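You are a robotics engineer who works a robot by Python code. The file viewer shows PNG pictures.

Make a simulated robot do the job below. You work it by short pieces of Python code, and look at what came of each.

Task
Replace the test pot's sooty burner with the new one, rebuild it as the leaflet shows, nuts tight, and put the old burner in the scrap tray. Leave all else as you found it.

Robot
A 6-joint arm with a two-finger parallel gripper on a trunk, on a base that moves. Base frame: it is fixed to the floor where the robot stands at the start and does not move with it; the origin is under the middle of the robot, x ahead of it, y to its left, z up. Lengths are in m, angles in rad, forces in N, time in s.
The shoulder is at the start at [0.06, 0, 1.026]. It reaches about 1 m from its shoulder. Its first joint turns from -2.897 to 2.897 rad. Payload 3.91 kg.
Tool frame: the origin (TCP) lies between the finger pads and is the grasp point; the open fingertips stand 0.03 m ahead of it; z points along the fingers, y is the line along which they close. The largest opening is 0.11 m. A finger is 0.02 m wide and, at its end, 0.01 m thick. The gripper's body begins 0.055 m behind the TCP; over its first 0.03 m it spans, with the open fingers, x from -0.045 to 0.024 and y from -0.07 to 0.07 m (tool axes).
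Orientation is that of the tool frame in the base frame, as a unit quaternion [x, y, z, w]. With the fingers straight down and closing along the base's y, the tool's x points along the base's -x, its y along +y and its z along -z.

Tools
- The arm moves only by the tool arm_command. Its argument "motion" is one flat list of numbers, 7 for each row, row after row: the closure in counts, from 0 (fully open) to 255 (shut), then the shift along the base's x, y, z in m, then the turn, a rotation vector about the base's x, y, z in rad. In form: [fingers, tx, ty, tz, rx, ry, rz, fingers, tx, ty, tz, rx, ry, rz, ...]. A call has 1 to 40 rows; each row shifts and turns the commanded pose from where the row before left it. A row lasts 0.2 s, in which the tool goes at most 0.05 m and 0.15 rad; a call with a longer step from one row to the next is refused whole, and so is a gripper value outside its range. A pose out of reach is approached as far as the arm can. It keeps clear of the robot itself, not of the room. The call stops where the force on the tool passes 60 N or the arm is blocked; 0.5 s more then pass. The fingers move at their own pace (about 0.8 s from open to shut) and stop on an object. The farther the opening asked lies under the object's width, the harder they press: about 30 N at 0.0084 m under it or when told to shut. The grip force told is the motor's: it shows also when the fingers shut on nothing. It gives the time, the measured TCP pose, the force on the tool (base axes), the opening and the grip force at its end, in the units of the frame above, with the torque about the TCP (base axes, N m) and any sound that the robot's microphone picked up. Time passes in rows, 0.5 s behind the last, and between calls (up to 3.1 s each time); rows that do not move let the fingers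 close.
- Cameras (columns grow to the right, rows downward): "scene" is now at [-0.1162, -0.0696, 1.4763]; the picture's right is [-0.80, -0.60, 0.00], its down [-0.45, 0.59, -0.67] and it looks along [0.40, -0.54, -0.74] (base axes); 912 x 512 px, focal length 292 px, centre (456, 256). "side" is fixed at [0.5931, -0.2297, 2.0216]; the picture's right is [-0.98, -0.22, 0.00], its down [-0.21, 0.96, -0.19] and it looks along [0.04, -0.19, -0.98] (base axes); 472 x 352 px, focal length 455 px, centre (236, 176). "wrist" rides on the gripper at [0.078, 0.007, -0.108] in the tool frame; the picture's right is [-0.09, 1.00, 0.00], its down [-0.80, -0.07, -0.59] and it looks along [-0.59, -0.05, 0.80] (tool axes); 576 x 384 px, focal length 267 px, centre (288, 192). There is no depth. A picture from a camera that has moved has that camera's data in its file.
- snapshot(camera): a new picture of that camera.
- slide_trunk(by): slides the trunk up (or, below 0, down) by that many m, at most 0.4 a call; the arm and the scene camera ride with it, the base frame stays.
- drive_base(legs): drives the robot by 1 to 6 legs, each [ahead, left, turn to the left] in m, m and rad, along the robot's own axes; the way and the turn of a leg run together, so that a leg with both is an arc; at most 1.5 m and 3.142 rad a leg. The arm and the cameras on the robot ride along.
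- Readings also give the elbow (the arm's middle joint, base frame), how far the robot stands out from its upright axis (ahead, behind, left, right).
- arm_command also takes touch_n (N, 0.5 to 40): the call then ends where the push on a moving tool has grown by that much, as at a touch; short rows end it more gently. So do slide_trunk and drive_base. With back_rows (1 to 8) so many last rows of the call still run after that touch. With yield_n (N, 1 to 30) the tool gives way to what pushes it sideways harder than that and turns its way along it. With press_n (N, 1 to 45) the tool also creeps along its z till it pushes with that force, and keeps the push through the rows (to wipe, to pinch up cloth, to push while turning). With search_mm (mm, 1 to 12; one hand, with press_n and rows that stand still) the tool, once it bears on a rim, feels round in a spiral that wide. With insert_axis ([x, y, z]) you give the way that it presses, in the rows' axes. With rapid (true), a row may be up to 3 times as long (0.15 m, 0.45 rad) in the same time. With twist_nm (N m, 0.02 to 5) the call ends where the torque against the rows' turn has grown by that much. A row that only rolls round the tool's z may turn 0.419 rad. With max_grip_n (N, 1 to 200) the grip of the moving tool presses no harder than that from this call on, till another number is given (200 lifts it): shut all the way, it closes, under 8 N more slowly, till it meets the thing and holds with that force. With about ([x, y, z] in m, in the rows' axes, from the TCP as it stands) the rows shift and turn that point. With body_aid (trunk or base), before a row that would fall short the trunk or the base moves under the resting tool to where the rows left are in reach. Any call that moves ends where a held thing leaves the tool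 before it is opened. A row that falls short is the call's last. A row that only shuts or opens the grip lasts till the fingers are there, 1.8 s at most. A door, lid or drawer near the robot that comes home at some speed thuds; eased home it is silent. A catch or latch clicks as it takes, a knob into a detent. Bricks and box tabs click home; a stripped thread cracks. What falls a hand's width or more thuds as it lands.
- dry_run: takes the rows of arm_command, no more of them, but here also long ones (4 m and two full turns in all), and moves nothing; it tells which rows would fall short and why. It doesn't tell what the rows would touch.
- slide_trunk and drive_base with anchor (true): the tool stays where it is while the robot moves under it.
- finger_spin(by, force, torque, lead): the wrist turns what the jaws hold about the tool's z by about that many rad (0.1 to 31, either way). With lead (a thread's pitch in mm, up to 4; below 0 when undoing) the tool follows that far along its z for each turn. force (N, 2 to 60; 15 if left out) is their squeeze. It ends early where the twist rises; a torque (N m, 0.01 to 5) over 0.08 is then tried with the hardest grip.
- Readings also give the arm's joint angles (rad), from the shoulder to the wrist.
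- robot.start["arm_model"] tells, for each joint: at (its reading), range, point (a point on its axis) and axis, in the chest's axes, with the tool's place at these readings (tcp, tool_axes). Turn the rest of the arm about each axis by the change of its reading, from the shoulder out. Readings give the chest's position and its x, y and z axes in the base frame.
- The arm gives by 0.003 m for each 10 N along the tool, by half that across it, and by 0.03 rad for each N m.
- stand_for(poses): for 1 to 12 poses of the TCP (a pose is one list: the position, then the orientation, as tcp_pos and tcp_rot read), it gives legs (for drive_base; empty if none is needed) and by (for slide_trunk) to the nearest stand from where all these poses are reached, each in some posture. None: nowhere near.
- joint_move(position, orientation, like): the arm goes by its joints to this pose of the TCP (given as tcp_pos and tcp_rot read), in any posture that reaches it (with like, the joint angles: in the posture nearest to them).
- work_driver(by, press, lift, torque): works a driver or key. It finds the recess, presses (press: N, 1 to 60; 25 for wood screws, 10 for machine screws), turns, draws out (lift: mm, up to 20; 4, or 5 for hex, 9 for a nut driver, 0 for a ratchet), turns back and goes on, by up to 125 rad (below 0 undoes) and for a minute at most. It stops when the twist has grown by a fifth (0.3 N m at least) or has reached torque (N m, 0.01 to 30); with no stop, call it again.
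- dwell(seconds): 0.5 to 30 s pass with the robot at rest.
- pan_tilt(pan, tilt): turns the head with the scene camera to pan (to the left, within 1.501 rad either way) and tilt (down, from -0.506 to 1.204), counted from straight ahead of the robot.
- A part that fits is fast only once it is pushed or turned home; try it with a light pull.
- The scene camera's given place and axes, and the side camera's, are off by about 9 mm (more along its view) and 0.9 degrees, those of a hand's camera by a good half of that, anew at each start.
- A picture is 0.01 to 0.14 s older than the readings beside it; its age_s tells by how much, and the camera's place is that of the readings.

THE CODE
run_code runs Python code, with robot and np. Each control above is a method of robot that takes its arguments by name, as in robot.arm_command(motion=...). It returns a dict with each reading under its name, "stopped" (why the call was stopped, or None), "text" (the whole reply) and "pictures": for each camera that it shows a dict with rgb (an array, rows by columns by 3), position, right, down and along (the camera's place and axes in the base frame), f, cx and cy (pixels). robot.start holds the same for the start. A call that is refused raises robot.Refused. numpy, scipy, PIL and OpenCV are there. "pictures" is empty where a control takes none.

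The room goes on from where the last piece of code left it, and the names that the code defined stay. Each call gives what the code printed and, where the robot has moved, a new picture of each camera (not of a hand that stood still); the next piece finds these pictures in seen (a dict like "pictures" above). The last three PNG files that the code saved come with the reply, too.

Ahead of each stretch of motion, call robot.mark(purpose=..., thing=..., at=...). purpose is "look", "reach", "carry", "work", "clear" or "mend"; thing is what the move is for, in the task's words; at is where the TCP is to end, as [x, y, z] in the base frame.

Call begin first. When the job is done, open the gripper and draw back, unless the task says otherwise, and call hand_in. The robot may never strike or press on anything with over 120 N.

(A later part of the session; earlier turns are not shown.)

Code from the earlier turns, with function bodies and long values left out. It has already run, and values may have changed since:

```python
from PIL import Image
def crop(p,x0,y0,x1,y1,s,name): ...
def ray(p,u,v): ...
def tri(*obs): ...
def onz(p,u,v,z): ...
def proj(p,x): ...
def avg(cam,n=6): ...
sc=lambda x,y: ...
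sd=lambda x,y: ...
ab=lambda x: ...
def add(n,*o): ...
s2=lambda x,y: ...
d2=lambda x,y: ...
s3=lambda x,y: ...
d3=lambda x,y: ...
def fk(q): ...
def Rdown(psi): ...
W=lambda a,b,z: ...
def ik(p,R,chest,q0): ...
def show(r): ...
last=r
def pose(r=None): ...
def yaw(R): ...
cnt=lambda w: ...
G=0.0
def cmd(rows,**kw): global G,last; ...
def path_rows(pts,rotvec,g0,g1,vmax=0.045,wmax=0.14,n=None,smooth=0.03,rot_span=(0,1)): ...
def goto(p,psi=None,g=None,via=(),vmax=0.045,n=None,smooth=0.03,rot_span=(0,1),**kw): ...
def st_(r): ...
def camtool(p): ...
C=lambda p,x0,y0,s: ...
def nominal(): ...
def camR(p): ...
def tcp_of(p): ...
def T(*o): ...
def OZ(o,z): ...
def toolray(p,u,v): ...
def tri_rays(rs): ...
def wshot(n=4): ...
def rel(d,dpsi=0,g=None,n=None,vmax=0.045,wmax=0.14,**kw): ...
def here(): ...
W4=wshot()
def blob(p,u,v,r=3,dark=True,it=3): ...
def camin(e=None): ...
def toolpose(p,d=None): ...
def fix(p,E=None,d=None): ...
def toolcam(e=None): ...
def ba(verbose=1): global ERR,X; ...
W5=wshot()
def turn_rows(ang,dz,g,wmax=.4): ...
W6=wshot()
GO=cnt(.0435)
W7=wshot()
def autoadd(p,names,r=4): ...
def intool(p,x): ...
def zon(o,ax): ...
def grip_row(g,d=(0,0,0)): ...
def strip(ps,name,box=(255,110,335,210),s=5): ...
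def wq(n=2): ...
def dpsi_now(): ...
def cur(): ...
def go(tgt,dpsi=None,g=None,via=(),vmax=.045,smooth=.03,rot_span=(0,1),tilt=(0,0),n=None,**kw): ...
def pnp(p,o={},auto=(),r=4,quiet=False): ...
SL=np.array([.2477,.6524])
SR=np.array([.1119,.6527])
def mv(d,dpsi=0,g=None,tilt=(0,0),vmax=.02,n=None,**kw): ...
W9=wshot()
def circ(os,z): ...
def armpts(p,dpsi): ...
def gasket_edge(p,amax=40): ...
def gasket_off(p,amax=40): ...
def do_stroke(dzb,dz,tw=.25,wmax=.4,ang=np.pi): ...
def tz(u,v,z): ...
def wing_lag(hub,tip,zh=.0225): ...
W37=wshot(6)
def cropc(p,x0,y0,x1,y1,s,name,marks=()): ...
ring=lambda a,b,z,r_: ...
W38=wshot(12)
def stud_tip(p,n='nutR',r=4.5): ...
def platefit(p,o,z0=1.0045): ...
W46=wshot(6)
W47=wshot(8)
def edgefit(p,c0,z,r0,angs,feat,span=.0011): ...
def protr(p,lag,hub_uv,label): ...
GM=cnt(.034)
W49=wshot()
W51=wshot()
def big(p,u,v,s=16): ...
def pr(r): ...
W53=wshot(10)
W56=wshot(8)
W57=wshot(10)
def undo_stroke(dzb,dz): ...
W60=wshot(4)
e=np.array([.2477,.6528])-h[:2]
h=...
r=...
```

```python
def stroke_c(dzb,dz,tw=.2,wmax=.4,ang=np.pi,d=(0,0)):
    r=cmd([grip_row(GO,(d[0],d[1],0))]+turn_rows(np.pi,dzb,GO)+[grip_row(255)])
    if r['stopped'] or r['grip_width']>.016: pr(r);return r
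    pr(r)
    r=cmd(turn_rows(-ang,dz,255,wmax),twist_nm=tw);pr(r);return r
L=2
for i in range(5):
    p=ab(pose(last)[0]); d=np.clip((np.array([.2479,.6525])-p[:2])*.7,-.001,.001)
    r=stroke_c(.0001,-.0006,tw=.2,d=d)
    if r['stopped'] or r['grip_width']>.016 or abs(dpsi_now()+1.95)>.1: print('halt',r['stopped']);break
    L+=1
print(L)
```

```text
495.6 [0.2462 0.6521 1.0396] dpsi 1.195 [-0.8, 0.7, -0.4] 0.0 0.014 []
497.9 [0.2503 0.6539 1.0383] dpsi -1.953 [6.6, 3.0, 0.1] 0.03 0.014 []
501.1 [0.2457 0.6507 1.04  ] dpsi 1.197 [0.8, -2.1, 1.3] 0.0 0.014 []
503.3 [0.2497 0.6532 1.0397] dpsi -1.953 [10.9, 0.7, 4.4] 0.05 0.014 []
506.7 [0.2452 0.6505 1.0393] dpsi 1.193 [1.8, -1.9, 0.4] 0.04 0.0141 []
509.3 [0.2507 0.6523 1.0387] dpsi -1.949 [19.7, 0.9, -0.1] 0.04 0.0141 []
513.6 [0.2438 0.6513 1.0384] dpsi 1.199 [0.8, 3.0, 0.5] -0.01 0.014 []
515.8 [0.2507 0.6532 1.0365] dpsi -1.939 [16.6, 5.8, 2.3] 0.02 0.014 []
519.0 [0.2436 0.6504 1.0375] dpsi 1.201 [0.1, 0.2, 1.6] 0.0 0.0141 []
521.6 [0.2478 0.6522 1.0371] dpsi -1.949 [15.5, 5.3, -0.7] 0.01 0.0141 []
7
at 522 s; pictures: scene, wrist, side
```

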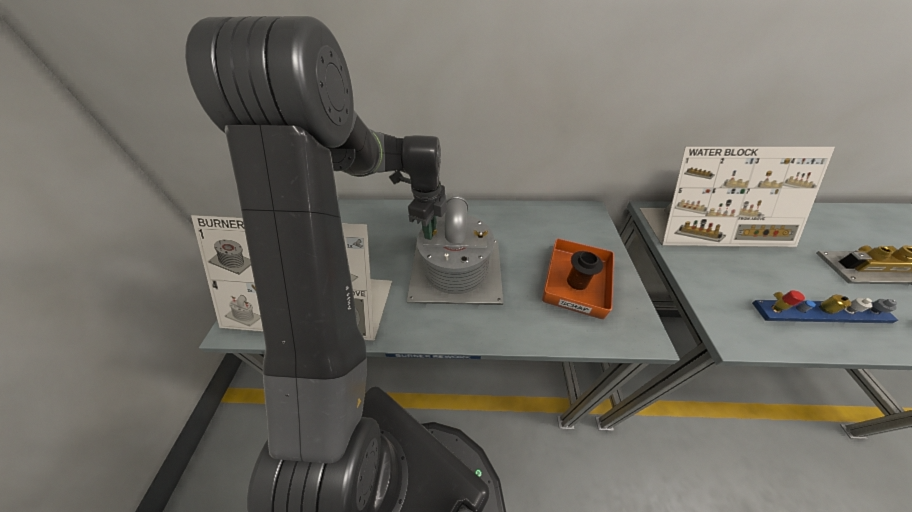

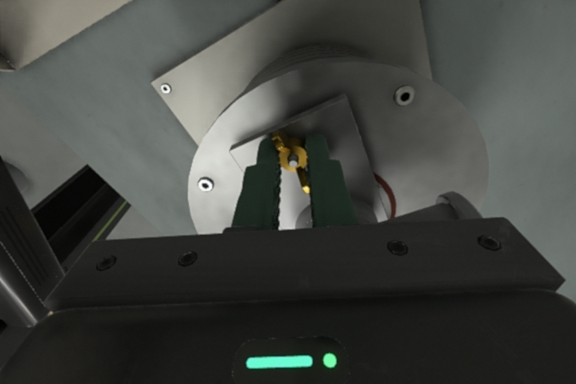

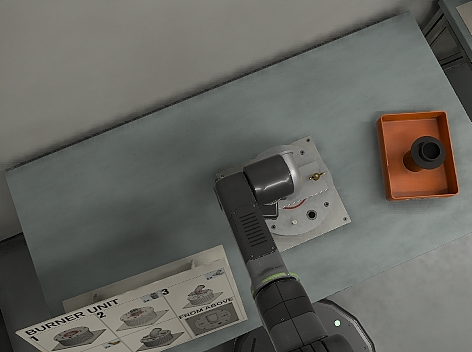

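```python
rows=np.array(turn_rows(np.pi,-.0003,GO),float)
w=rows[:,6]/np.pi
sh=np.array(W(.0038,.0018,0))
rows[:,1:4]+=w[:,None]*sh[None,:]
r=cmd([grip_row(GO)]+list(rows));pr(r)
p,R=pose(r);print(R[:,2])
```

```text
525.1 [0.2468 0.6535 1.0366] dpsi 1.197 [-0.3, -0.3, 0.0] 0.03 0.0439 []
[ 0.0027 -0.0057 -1.    ]
at 525 s; pictures: scene, wrist, side
```

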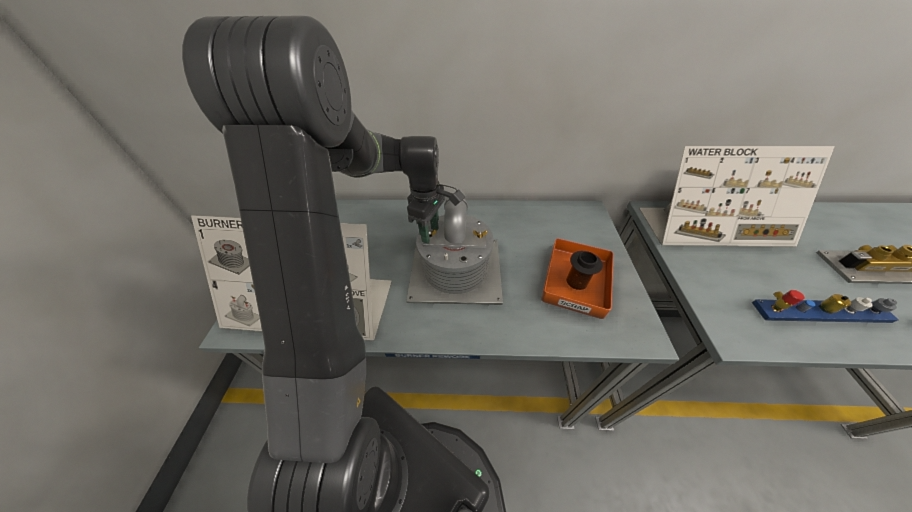

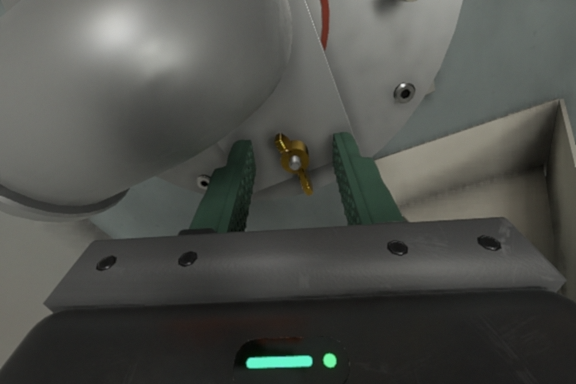

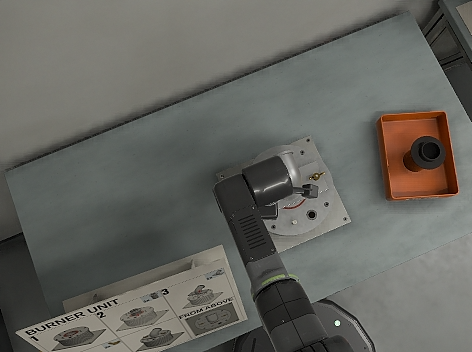

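```python
r=cmd([grip_row(GO,(.0007,-.0007,.0002)),grip_row(255)]);pr(r)
r=cmd(turn_rows(-np.pi,-.0005,255,.17),twist_nm=.35);pr(r)
```

```text
526.2 [0.2473 0.6535 1.0374] dpsi 1.195 [2.4, -0.6, 0.3] -0.01 0.0142 []
530.6 [0.2475 0.6537 1.037 ] dpsi -1.949 [3.3, -3.5, 0.9] 0.11 0.0142 []
at 531 s; pictures: scene, wrist, side
```

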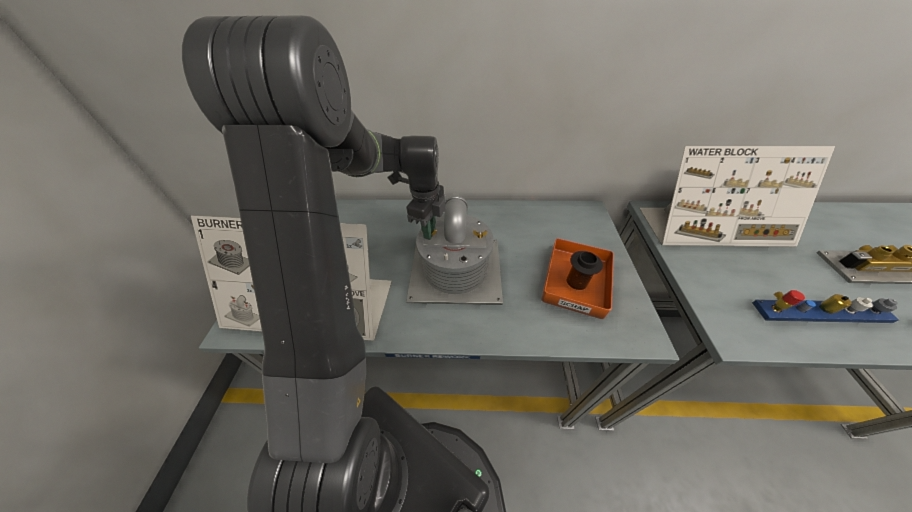

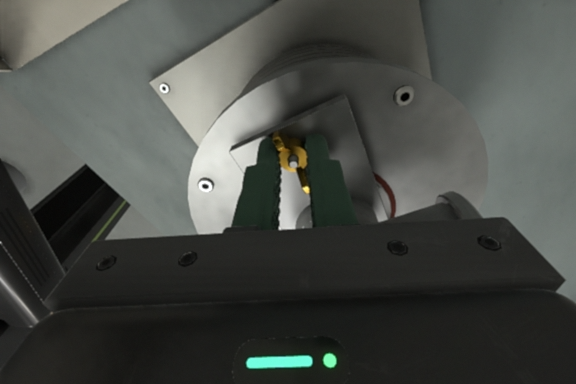

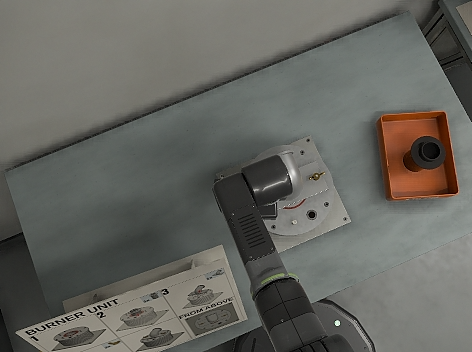

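```python
r=cmd([[255,0,0,0,0,0,-.04]]*8,twist_nm=.45);pr(r)
```

```text
532.4 [0.2475 0.6538 1.037 ] dpsi -2.259 [0.5, -3.8, -0.2] 0.2 0.0142 []
at 532 s; pictures: scene, wrist, side
```

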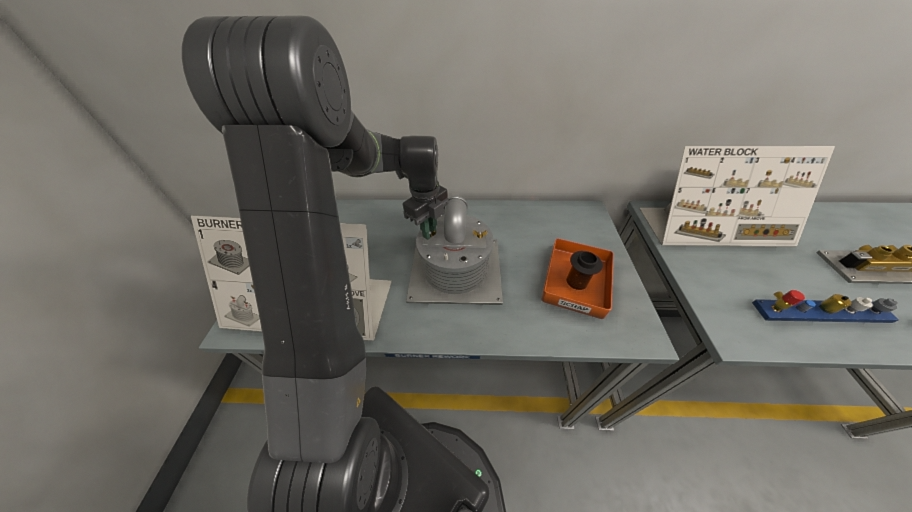

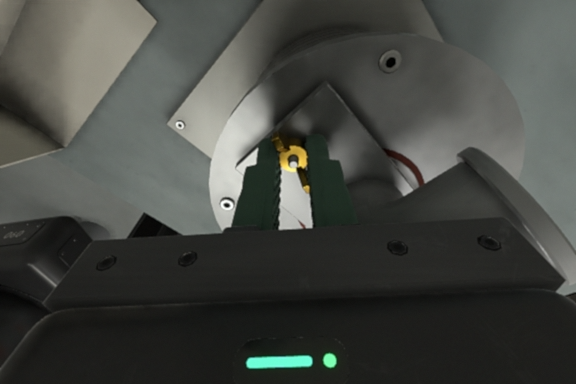

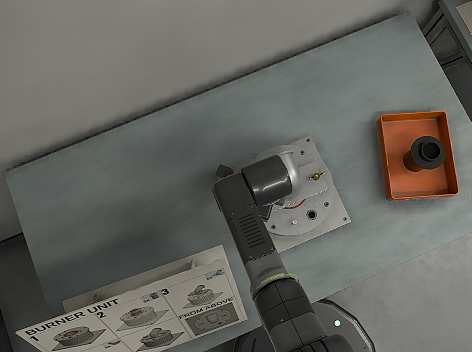

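```python
for i in range(4):
    r=cmd([[255,0,0,0,0,0,-.045]]*3,twist_nm=.4);pr(r)
    if r['stopped'] or r['wrist_torque'][2]>.62: break
```

```text
533.2 [0.2475 0.6538 1.037 ] dpsi -2.394 [1.0, -2.3, 0.2] 0.26 0.0143 []
534.4 [0.2475 0.6538 1.0369] dpsi -2.533 [2.0, -2.7, -0.7] 0.23 0.0143 []
535.2 [0.2475 0.6537 1.0369] dpsi -2.656 [2.0, -1.9, 0.4] 0.42 0.0143 []
536.0 [0.2474 0.6536 1.0369] dpsi -2.795 [2.2, -1.6, -0.1] 0.48 0.0143 []
at 536 s; pictures: scene, wrist, side
```

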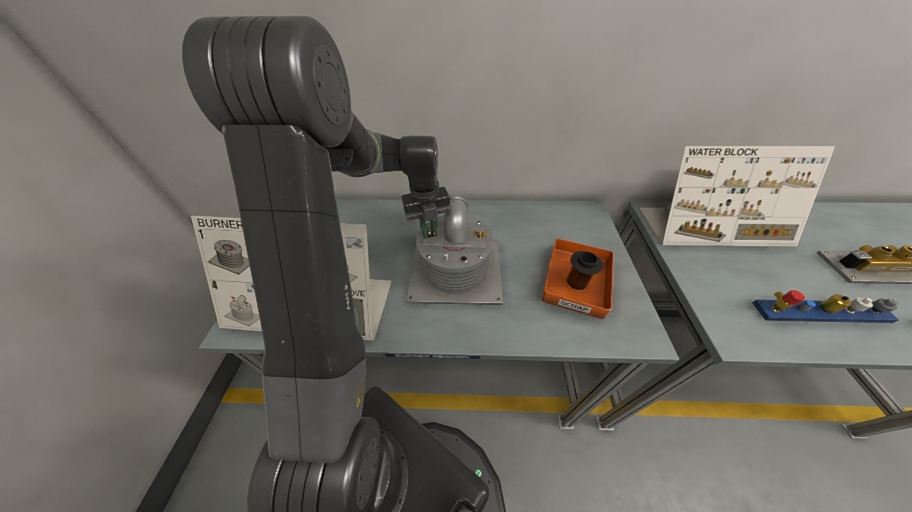

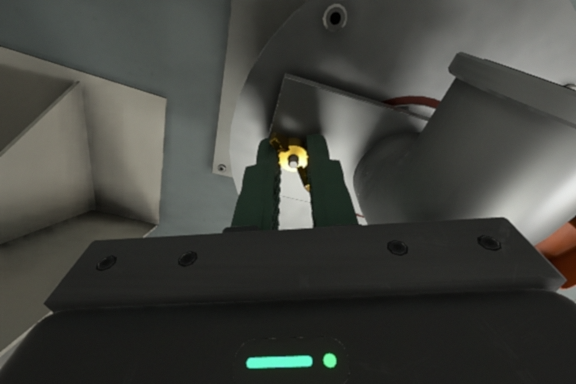

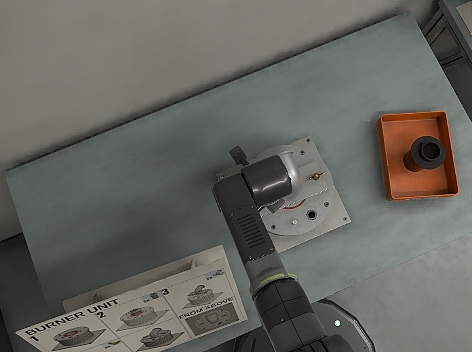

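```python
rows=np.array(turn_rows(np.pi,0,GO),float)
w=rows[:,6]/np.pi
rows[:,1:4]+=w[:,None]*np.array(W(.0002,-.0004,0))[None,:]
r=cmd([grip_row(GO)]+list(rows)+[grip_row(255)]);pr(r)
if not r['stopped'] and r['grip_width']<.017:
    r=cmd([[255,0,0,0,0,0,-.045]]*6,twist_nm=.7);pr(r)
    for i in range(3):
        if r['stopped'] or r['wrist_torque'][2]>.68: break
        r=cmd([[255,0,0,0,0,0,-.04]]*3,twist_nm=.35);pr(r)
```

```text
539.8 [0.2471 0.6531 1.0373] dpsi 0.344 [0.2, -0.4, -0.2] 0.28 0.0144 []
542.1 [0.2472 0.6533 1.0373] dpsi 0.089 [2.3, -2.5, 0.4] 0.65 0.0149 []
542.9 [0.2473 0.6532 1.0373] dpsi -0.027 [0.0, -3.6, -0.5] 0.7 0.015 []
at 543 s; pictures: scene, wrist, side
```

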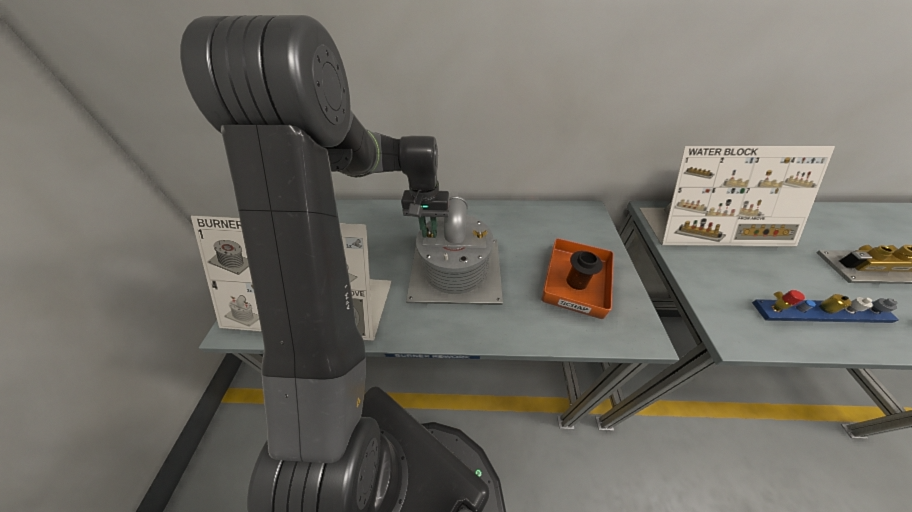

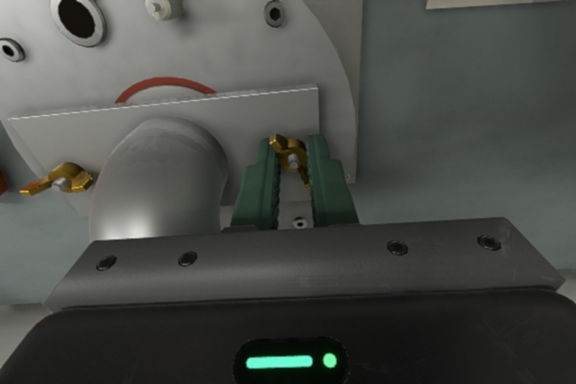

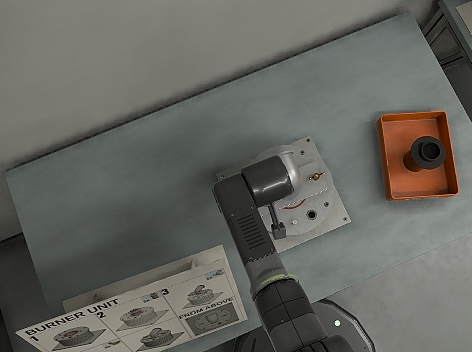

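```python
for k,v in list(globals().items()):
    if isinstance(v,dict) and 'rgb' in v: print('pic',k,v['rgb'].shape,np.round(ab(np.array(v['position'])),4))
    elif isinstance(v,(dict,list)) and not k.startswith('_'): print('obj',k,type(v).__name__,len(v), list(v.keys())[:20] if isinstance(v,dict) else '')
```

```text
obj seen dict 3 ['scene', 'wrist', 'side']
obj P dict 3 ['scene', 'wrist', 'side']
pic S0 (512, 912, 3) [-0.1351 -0.0099  1.4763]
pic D0 (352, 472, 3) [0.3532 0.529  2.0216]
pic W0 (384, 576, 3) [0.3823 0.1993 1.2294]
obj a list 2 
obj obs dict 27 ['nutL', 'nutR', 'sFL', 'sFR', 'sBR', 'tFL', 'tFR', 'tBR', 'sight', 'sBL', 'tabBR', 'trBL', 'trBR', 'trFR', 'trFL', 'wb', 'newtop', 'lfTL', 'lfTR', 'lfBR']
obj AM dict 7 ['at', 'range', 'point', 'axis', 'slides', 'tcp', 'tool_axes']
obj pts list 7 
obj r dict 19 ['stopped', 'text', 'time', 'tcp_pos', 'tcp_rot', 'ft_force', 'wrist_torque', 'grip_width', 'gripper_force', 'joint angles', 'elbow', "joints allow a turn about the tool's z of", 'trunk travel left (down, up)', 'robot x, y, heading', 'stands out', 'chest position', 'chest axes', 'head pan, tilt', 'pictures']
pic S1 (512, 912, 3) [0.141  0.0778 1.5613]
pic W1 (384, 576, 3) [0.6609 0.285  1.3129]
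obj last dict 19 ['stopped', 'text', 'time', 'tcp_pos', 'tcp_rot', 'ft_force', 'wrist_torque', 'grip_width', 'gripper_force', 'joint angles', 'elbow', "joints allow a turn about the tool's z of", 'trunk travel left (down, up)', 'robot x, y, heading', 'stands out', 'chest position', 'chest axes', 'head pan, tilt', 'pictures']
pic W2 (384, 576, 3) [0.2162 0.5423 1.2776]
pic S2 (512, 912, 3) [0.1385 0.0794 1.5611]
pic D2 (352, 472, 3) [0.3532 0.529  2.0216]
obj fing list 10 
obj WS list 3 
obj CT list 135 
obj ERR dict 3 ['scene', 'side', 'wrist']
obj toolobs list 2 
obj X dict 27 ['nutL', 'nutR', 'sFL', 'sFR', 'sBR', 'tFL', 'tFR', 'tBR', 'sight', 'sBL', 'tabBR', 'trBL', 'trBR', 'trFR', 'trFL', 'wb', 'newtop', 'lfTL', 'lfTR', 'lfBR']
obj rs list 4 
pic W3 (384, 576, 3) [0.3228 0.6582 1.1829]
pic W4 (384, 576, 3) [0.3262 0.6605 1.1428]
pic W5 (384, 576, 3) [0.3227 0.6293 1.144 ]
pic W6 (384, 576, 3) [0.1701 0.6463 1.1433]
pic W7 (384, 576, 3) [0.2533 0.5756 1.1427]
obj ims list 5 
pic WL_on (384, 576, 3) [0.1704 0.6451 1.1532]
pic WL_off (384, 576, 3) [0.1684 0.6478 1.1665]
pic WLp (384, 576, 3) [-0.0334  0.4541  1.0013]
pic WLq (384, 576, 3) [-0.0343  0.4519  1.0371]
pic W8 (384, 576, 3) [0.1919 0.6591 1.1756]
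pic W9 (384, 576, 3) [0.1887 0.6609 1.1455]
pic WR_on (384, 576, 3) [0.0654 0.7151 1.1532]
pic WR_off (384, 576, 3) [0.065  0.7157 1.1686]
pic WRp (384, 576, 3) [-0.0938  0.4538  1.0003]
pic W10 (384, 576, 3) [0.1869 0.5821 1.2335]
pic W11 (384, 576, 3) [0.1855 0.5856 1.1514]
pic W12 (384, 576, 3) [0.1893 0.5859 1.1508]
pic W13 (384, 576, 3) [0.1894 0.5861 1.191 ]
pic W14 (384, 576, 3) [0.1922 0.3867 1.0145]
pic W15 (384, 576, 3) [0.191  0.386  1.0142]
pic W16 (384, 576, 3) [0.1882 0.5756 1.1815]
obj fl list 4 
obj ga list 4 
obj ni list 4 
obj no list 3 
pic W17 (384, 576, 3) [0.1851 0.5722 1.1373]
pic W18 (384, 576, 3) [0.1843 0.5721 1.1368]
pic W19 (384, 576, 3) [0.1857 0.5726 1.1554]
pic S3 (512, 912, 3) [0.1383 0.0799 1.5611]
pic W20 (384, 576, 3) [0.1865 0.575  1.2789]
pic W21 (384, 576, 3) [0.5877 0.7234 1.1459]
pic W22 (384, 576, 3) [0.5896 0.7274 1.094 ]
pic W23 (384, 576, 3) [0.1857 0.5761 1.2579]
pic S4 (512, 912, 3) [0.1383 0.0799 1.5611]
pic W24 (384, 576, 3) [0.1873 0.5759 1.1397]
pic S5 (512, 912, 3) [0.1383 0.0799 1.5611]
pic W25 (384, 576, 3) [0.1891 0.3859 1.1006]
pic W26 (384, 576, 3) [0.1908 0.3842 1.013 ]
pic W27 (384, 576, 3) [0.1871 0.5863 1.1799]
pic S6 (512, 912, 3) [0.1383 0.0804 1.5611]
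pic W28 (384, 576, 3) [0.1871 0.5851 1.1505]
pic W29 (384, 576, 3) [0.1866 0.5867 1.1484]
pic W30 (384, 576, 3) [-0.0326  0.4537  1.0293]
pic W31 (384, 576, 3) [-0.0356  0.4535  1.0019]
pic W32 (384, 576, 3) [-0.0356  0.4536  1.0017]
pic W33 (384, 576, 3) [0.1685 0.6437 1.1645]
pic W34 (384, 576, 3) [0.1694 0.6467 1.1619]
pic W35 (384, 576, 3) [0.1698 0.6462 1.1525]
pic W36 (384, 576, 3) [0.1693 0.6461 1.1487]
pic W37 (384, 576, 3) [0.2295 0.5777 1.1447]
pic W37b (384, 576, 3) [0.2295 0.5777 1.1447]
pic S7 (512, 912, 3) [0.1388 0.0799 1.5611]
pic W38 (384, 576, 3) [0.2296 0.5767 1.1464]
pic W40 (384, 576, 3) [-0.0911  0.4513  1.029 ]
pic W41 (384, 576, 3) [-0.0944  0.4533  1.0003]
pic W42 (384, 576, 3) [-0.0936  0.4543  1.0007]
pic W43 (384, 576, 3) [0.0335 0.6454 1.1636]
pic W44 (384, 576, 3) [0.0345 0.6471 1.1606]
pic W45 (384, 576, 3) [0.034  0.6461 1.1608]
pic W46 (384, 576, 3) [0.0332 0.6457 1.1496]
obj ab_ list 3 
pic W47 (384, 576, 3) [0.1279 0.576  1.1444]
obj TC dict 7 ['position', 'right', 'down', 'along', 'f', 'cx', 'cy']
pic W48 (384, 576, 3) [0.2761 0.5784 1.1654]
pic W49 (384, 576, 3) [0.2768 0.5815 1.1478]
pic W50 (384, 576, 3) [0.1371 0.5805 1.1706]
pic W51 (384, 576, 3) [0.1353 0.5783 1.1454]
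pic W52 (384, 576, 3) [0.1752 0.6996 1.1451]
pic W53 (384, 576, 3) [0.1767 0.6999 1.1446]
pic W54 (384, 576, 3) [0.1972 0.5966 1.1679]
pic W55 (384, 576, 3) [0.1968 0.5944 1.1468]
pic W56 (384, 576, 3) [0.2103 0.5834 1.1446]
pic W57 (384, 576, 3) [0.325  0.6684 1.1452]
pic W58 (384, 576, 3) [0.1778 0.6186 1.1511]
pic W59 (384, 576, 3) [0.1788 0.6171 1.1639]
pic W60 (384, 576, 3) [0.1795 0.6171 1.1607]
pic W61 (384, 576, 3) [0.1789 0.6169 1.1497]
at 543 s; pictures: none, as the robot has not moved
```

```python
W62=wshot(6)
def cmpv(ps,name,box,s):
    ims=[Image.fromarray(np.clip(p['rgb'],0,255).astype('uint8')).crop(box).resize((int((box[2]-box[0])*s),int((box[3]-box[1])*s)),Image.BICUBIC) for p in ps]
    Image.fromarray(np.vstack([np.asarray(i) for i in ims])).save(name)
cmpv([W7,W62],'cmp.png',(0,0,380,240),3)
```

```text
tcp by cam [0.2489 0.6523 1.0374] dpsi -0.0271 [ 0.0007 -0.0009]
at 543 s; pictures: cmp.png
```

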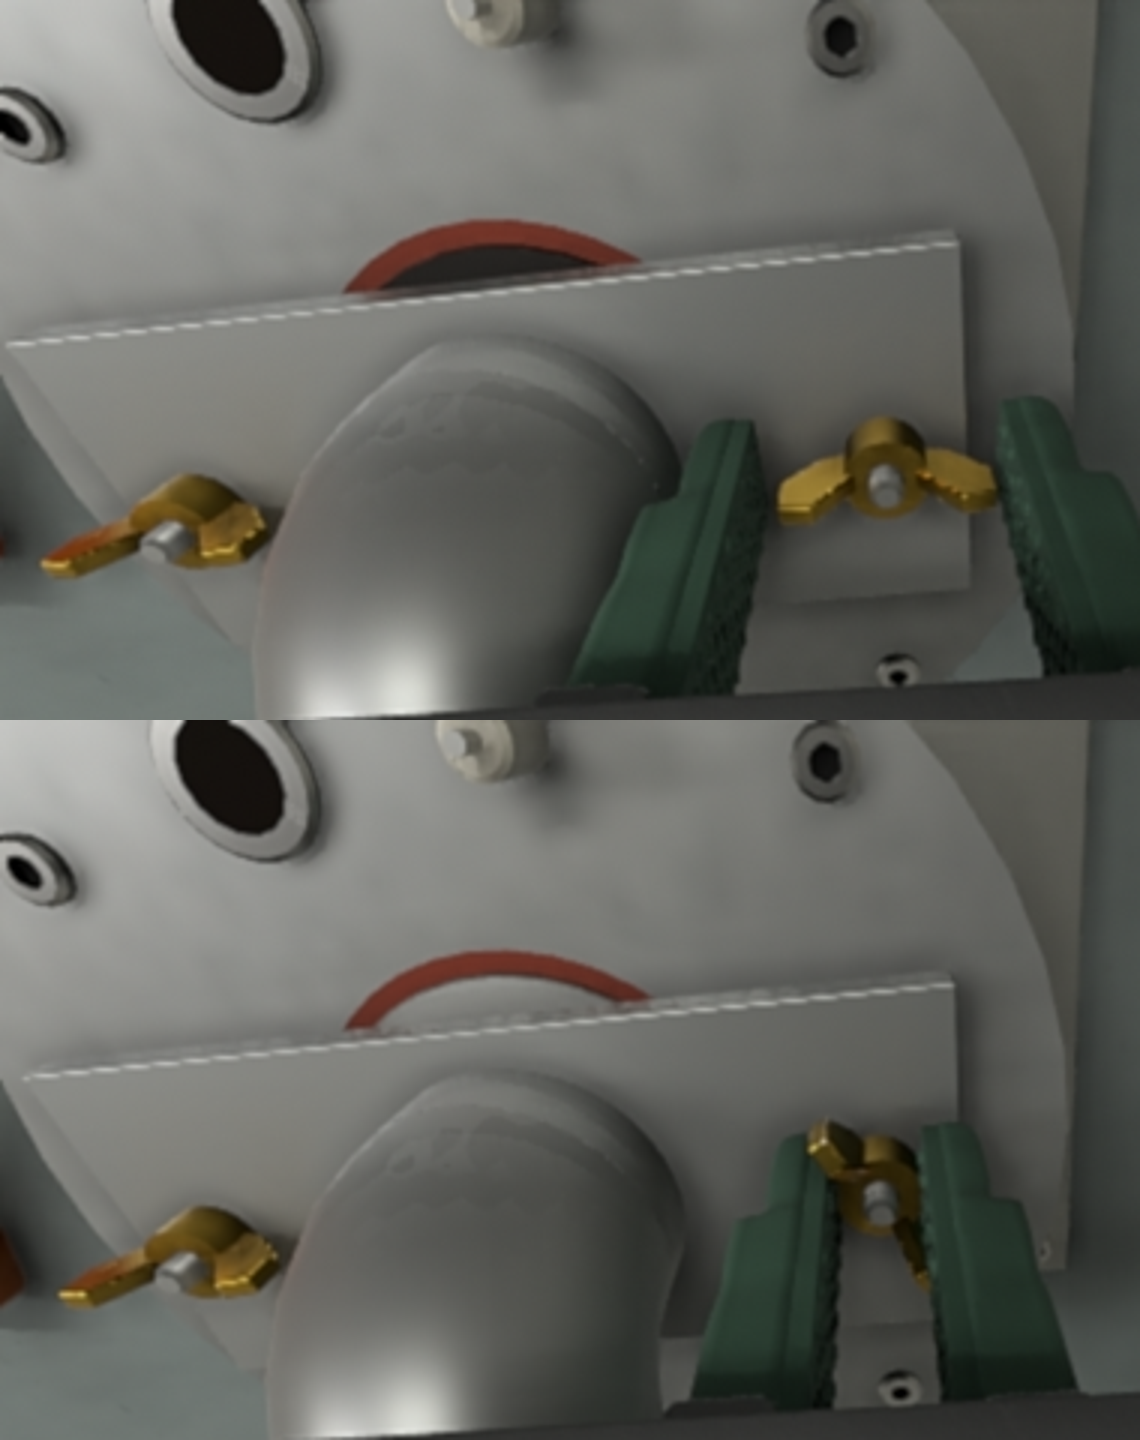

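```python
robot.mark(purpose='clear',thing='left wing nut',at=list(map(float,W(.22,.50,1.19))))
r=cmd([grip_row(GM)]);pr(r)
W63=wshot(10)
strip([W4,W7,W63],'a.png',box=(262,125,328,200),s=8)
strip([W47,W51,W49],'b.png',box=(262,125,328,200),s=8)
```

```text
544.1 [0.247  0.6533 1.0376] dpsi -0.027 [1.1, 0.0, -0.2] 0.0 0.0338 ['mean force: [0.09, -0.08, -0.58]']
tcp by cam [0.2479 0.652  1.0375] dpsi -0.0260 [0.0016 0.0029]
at 544 s; pictures: scene, wrist, side, a.png, b.png
```

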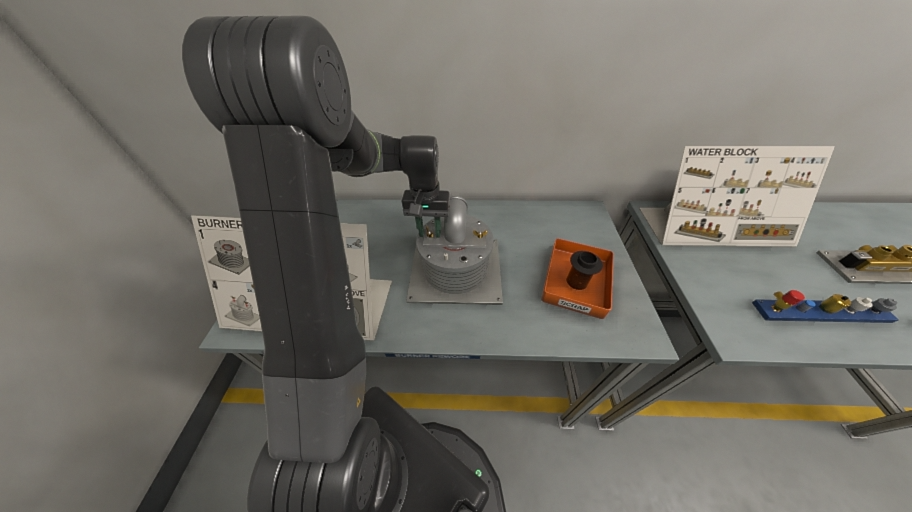

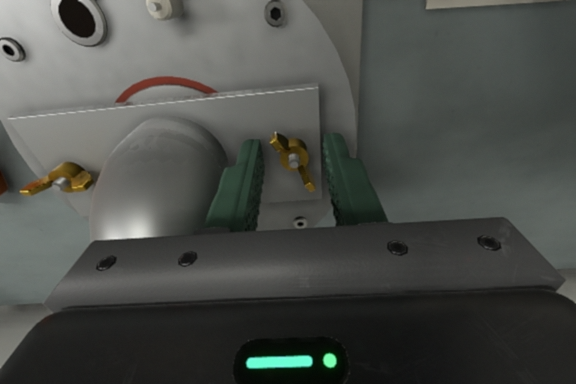

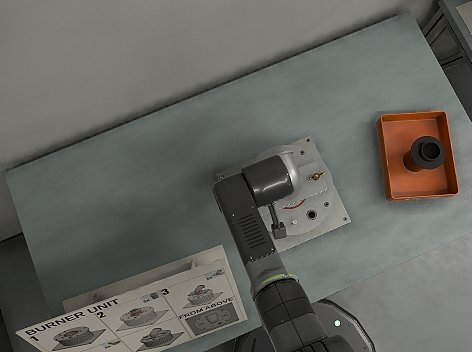

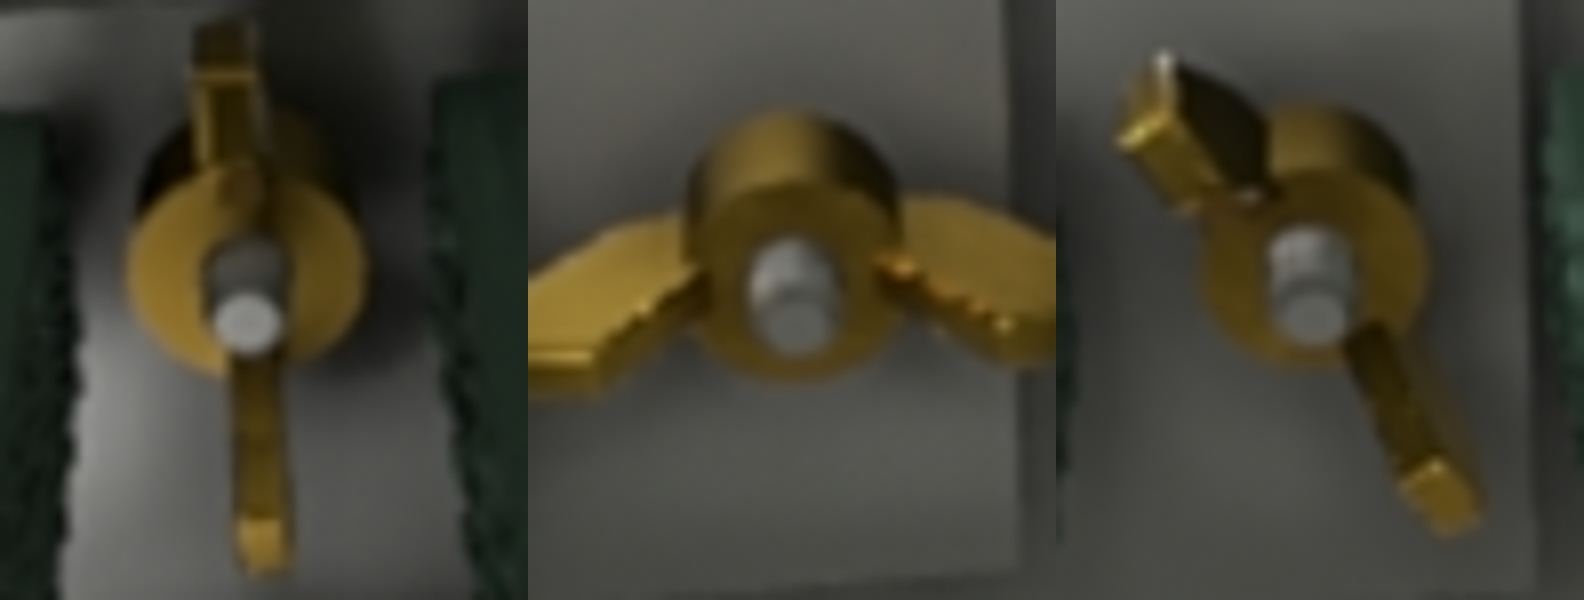

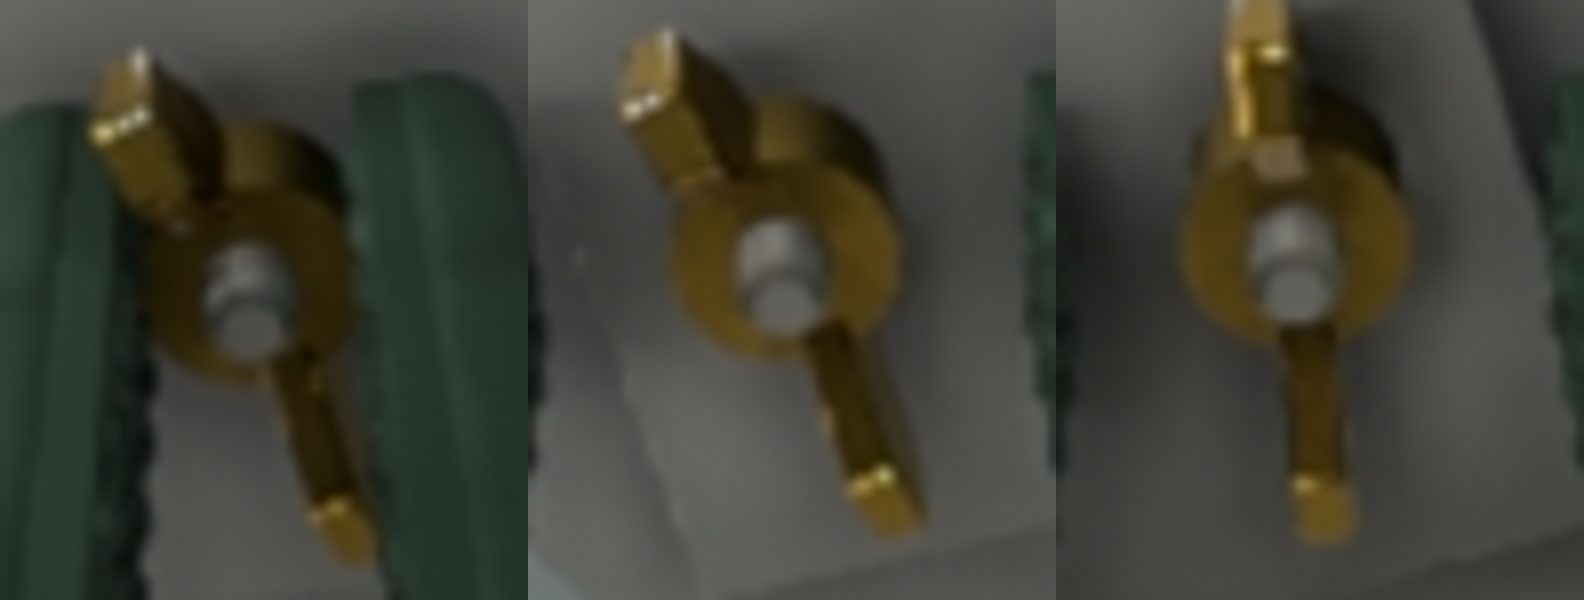

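```python
from scipy.ndimage import map_coordinates, gaussian_filter
def studlen(p,S):
    im=p['rgb'].astype(float)
    lin=(im/255)**2.2
    y=(im[...,0]-im[...,2])   # yellowness
    # find stud centre: grey blob inside yellow
    sub=gaussian_filter(y,2)[152:170,286:302]
    iy,ix=np.unravel_index(np.argmin(sub),sub.shape);cx=286+ix;cy=152+iy
    t=np.arange(-13,13,.05)
    best=None
    for dx in np.arange(-2,2.01,.25):
        pr_=np.mean([map_coordinates(y,[cy+t,cx+dx+o+t*.06],order=1) for o in(-1,0,1)],0)
        c=len(t)//2;lo=np.median(pr_[c-60:c+60])
        def edge(sg):
            k=c
            while 0<k<len(t)-1 and pr_[k]<lo+10:k+=sg
            hi=pr_[np.clip(k+sg*36,0,len(t)-1)]
            k=c
            while 0<k<len(t)-1 and pr_[k]<(lo+hi)/2:k+=sg
            return t[k],hi
        (a,h1),(b,h2)=edge(-1),edge(1)
        if best is None or b-a>best[0]: best=(b-a,cy+a,cy+b,cx+dx,h1,h2)
    C=np.array(p['position']);s=np.array(W(*S,1.0195));dv=s-C;hd=np.hypot(*dv[:2]);u=np.r_[dv[:2]/hd,0]
    def row(x): 
        v=x-C;return p['f']*np.dot(v,p['down'])/np.dot(v,p['along'])
    from scipy.optimize import brentq
    h=brentq(lambda h:row(s+u*.0023)-row(s-u*.003-[0,0,h])-best[0],-.01,.03)
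    return np.round(best,2),round(h*1000,2)
for n,S in [('W4',SL),('W5',SL),('W6',SL),('W7',SL),('W9',SR),('W37',SL),('W38',SL),('W47',SR),('W49',SL),('W51',SR),('W52',SR),('W53',SR),('W55',SL),('W56',SL),('W57',SL),('W62',SL),('W63',SL)]:
    try: print(n,'L' if S is SL else 'R',*studlen(globals()[n],S))
    except Exception as e: print(n,e)
strip([W5,W6,W9,W53],'c.png',box=(262,125,328,200),s=6)
strip([W37,W38,W56,W57],'d.png',box=(262,125,328,200),s=6)
```

```text
W4 L [ 14.   154.8  168.8  293.5   27.96  32.87] 6.13
W5 L [ 14.1  153.4  167.5  292.25  21.66  29.29] 6.34
W6 L [ 14.45 152.6  167.05 292.5   22.88  35.6 ] 6.63
W7 L [ 13.9  154.6  168.5  294.5   40.27  43.98] 5.94
W9 R [ 14.3  152.4  166.7  293.5   36.63  26.87] 6.69
W37 L [ 15.15 150.95 166.1  292.75  29.51  29.13] 7.56
W38 L [ 14.4  150.5  164.9  293.    35.52  36.22] 6.93
W47 R [ 13.7  155.45 169.15 292.5   29.17  32.62] 5.94
W49 L [ 12.3  165.2  177.5  301.75  33.83   3.55] 4.59
W51 R [ 14.15 151.85 166.   292.5   38.17  42.45] 6.52
W52 R [ 11.9  154.3  166.2  292.5   44.31  70.31] 4.03
W53 R [ 12.   156.7  168.7  293.5   57.52  71.72] 4.17
W55 L [ 15.1  152.15 167.25 292.    34.6   35.45] 7.77
W56 L [ 14.7  153.25 167.95 295.75  33.1   33.79] 7.1
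W57 L [ 12.85 153.6  166.45 290.5   41.77  53.85] 5.08
W62 L [ 14.35 153.35 167.7  292.75  31.2   35.72] 6.8
W63 L [ 14.1  153.1  167.2  293.25  35.38  38.74] 6.55
at 544 s; pictures: c.png, d.png
```

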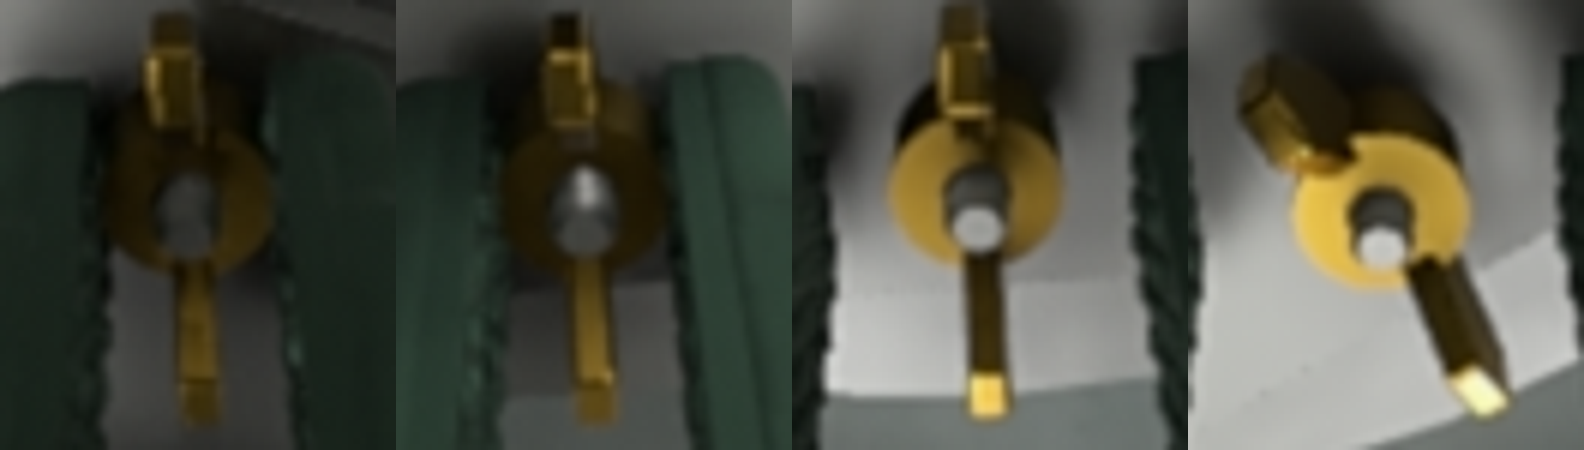

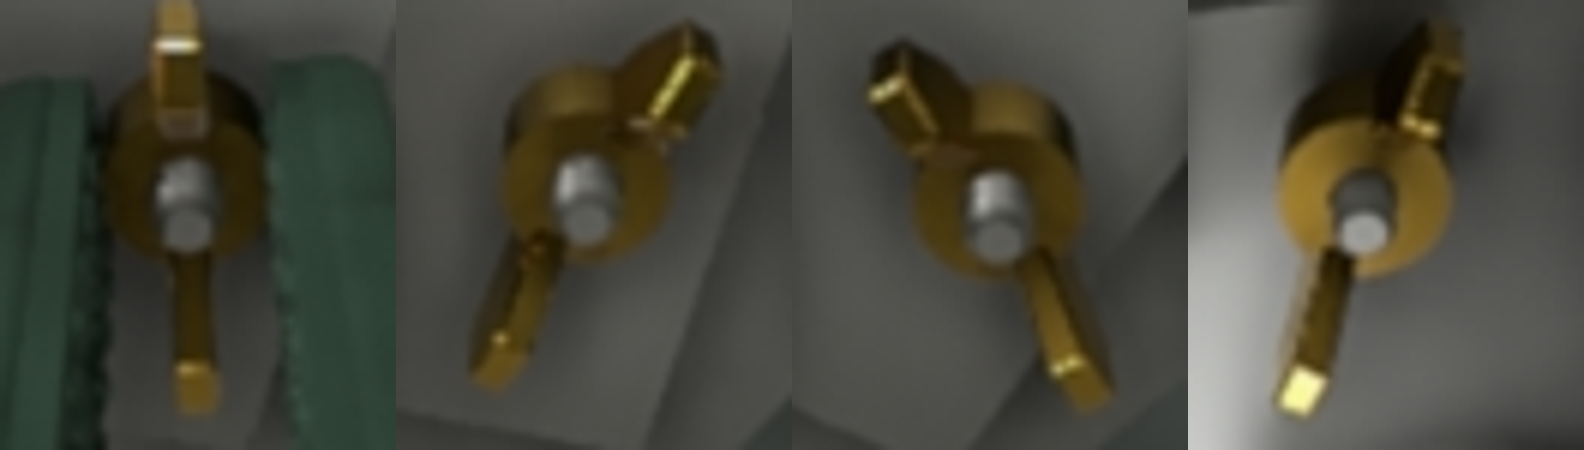

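```python
p0=cur()
rows=np.array(path_rows([p0,W(.2472,.653,1.14),W(.22,.50,1.19)],np.zeros(3),G,G,vmax=.04,smooth=.03,rot_span=(0,1),wmax=.148),float)
pos=p0+np.cumsum(rows[:,1:4],0)
for i,q in enumerate(pos):
    a_,b_,z_=ab(q)
    if z_>1.135 and b_<.635: rows[i,0]=0
print(np.c_[rows[:,0],[ab(q) for q in pos]].round(3))
r=cmd(rows);pr(r)
S8=avg('scene',6);D8=avg('side',6);W64=wq(4)
crop(S8,330,170,650,330,4,'s.png');crop(D8,200,90,472,270,4,'d.png');crop(W64,100,0,480,230,3,'w.png')
```

```text
[[176.      0.247   0.653   1.05 ]
 [176.      0.247   0.653   1.076]
 [176.      0.247   0.653   1.114]
 [176.      0.245   0.639   1.142]
 [  0.      0.239   0.607   1.155]
 [  0.      0.233   0.571   1.167]
 [  0.      0.226   0.536   1.178]
 [  0.      0.222   0.512   1.186]
 [  0.      0.22    0.5     1.19 ]]
547.0 [0.2199 0.4974 1.1883] dpsi -0.052 [0.5, -0.5, 0.2] -0.02 0.1103 []
at 547 s; pictures: scene, wrist, side, s.png, d.png, w.png
```

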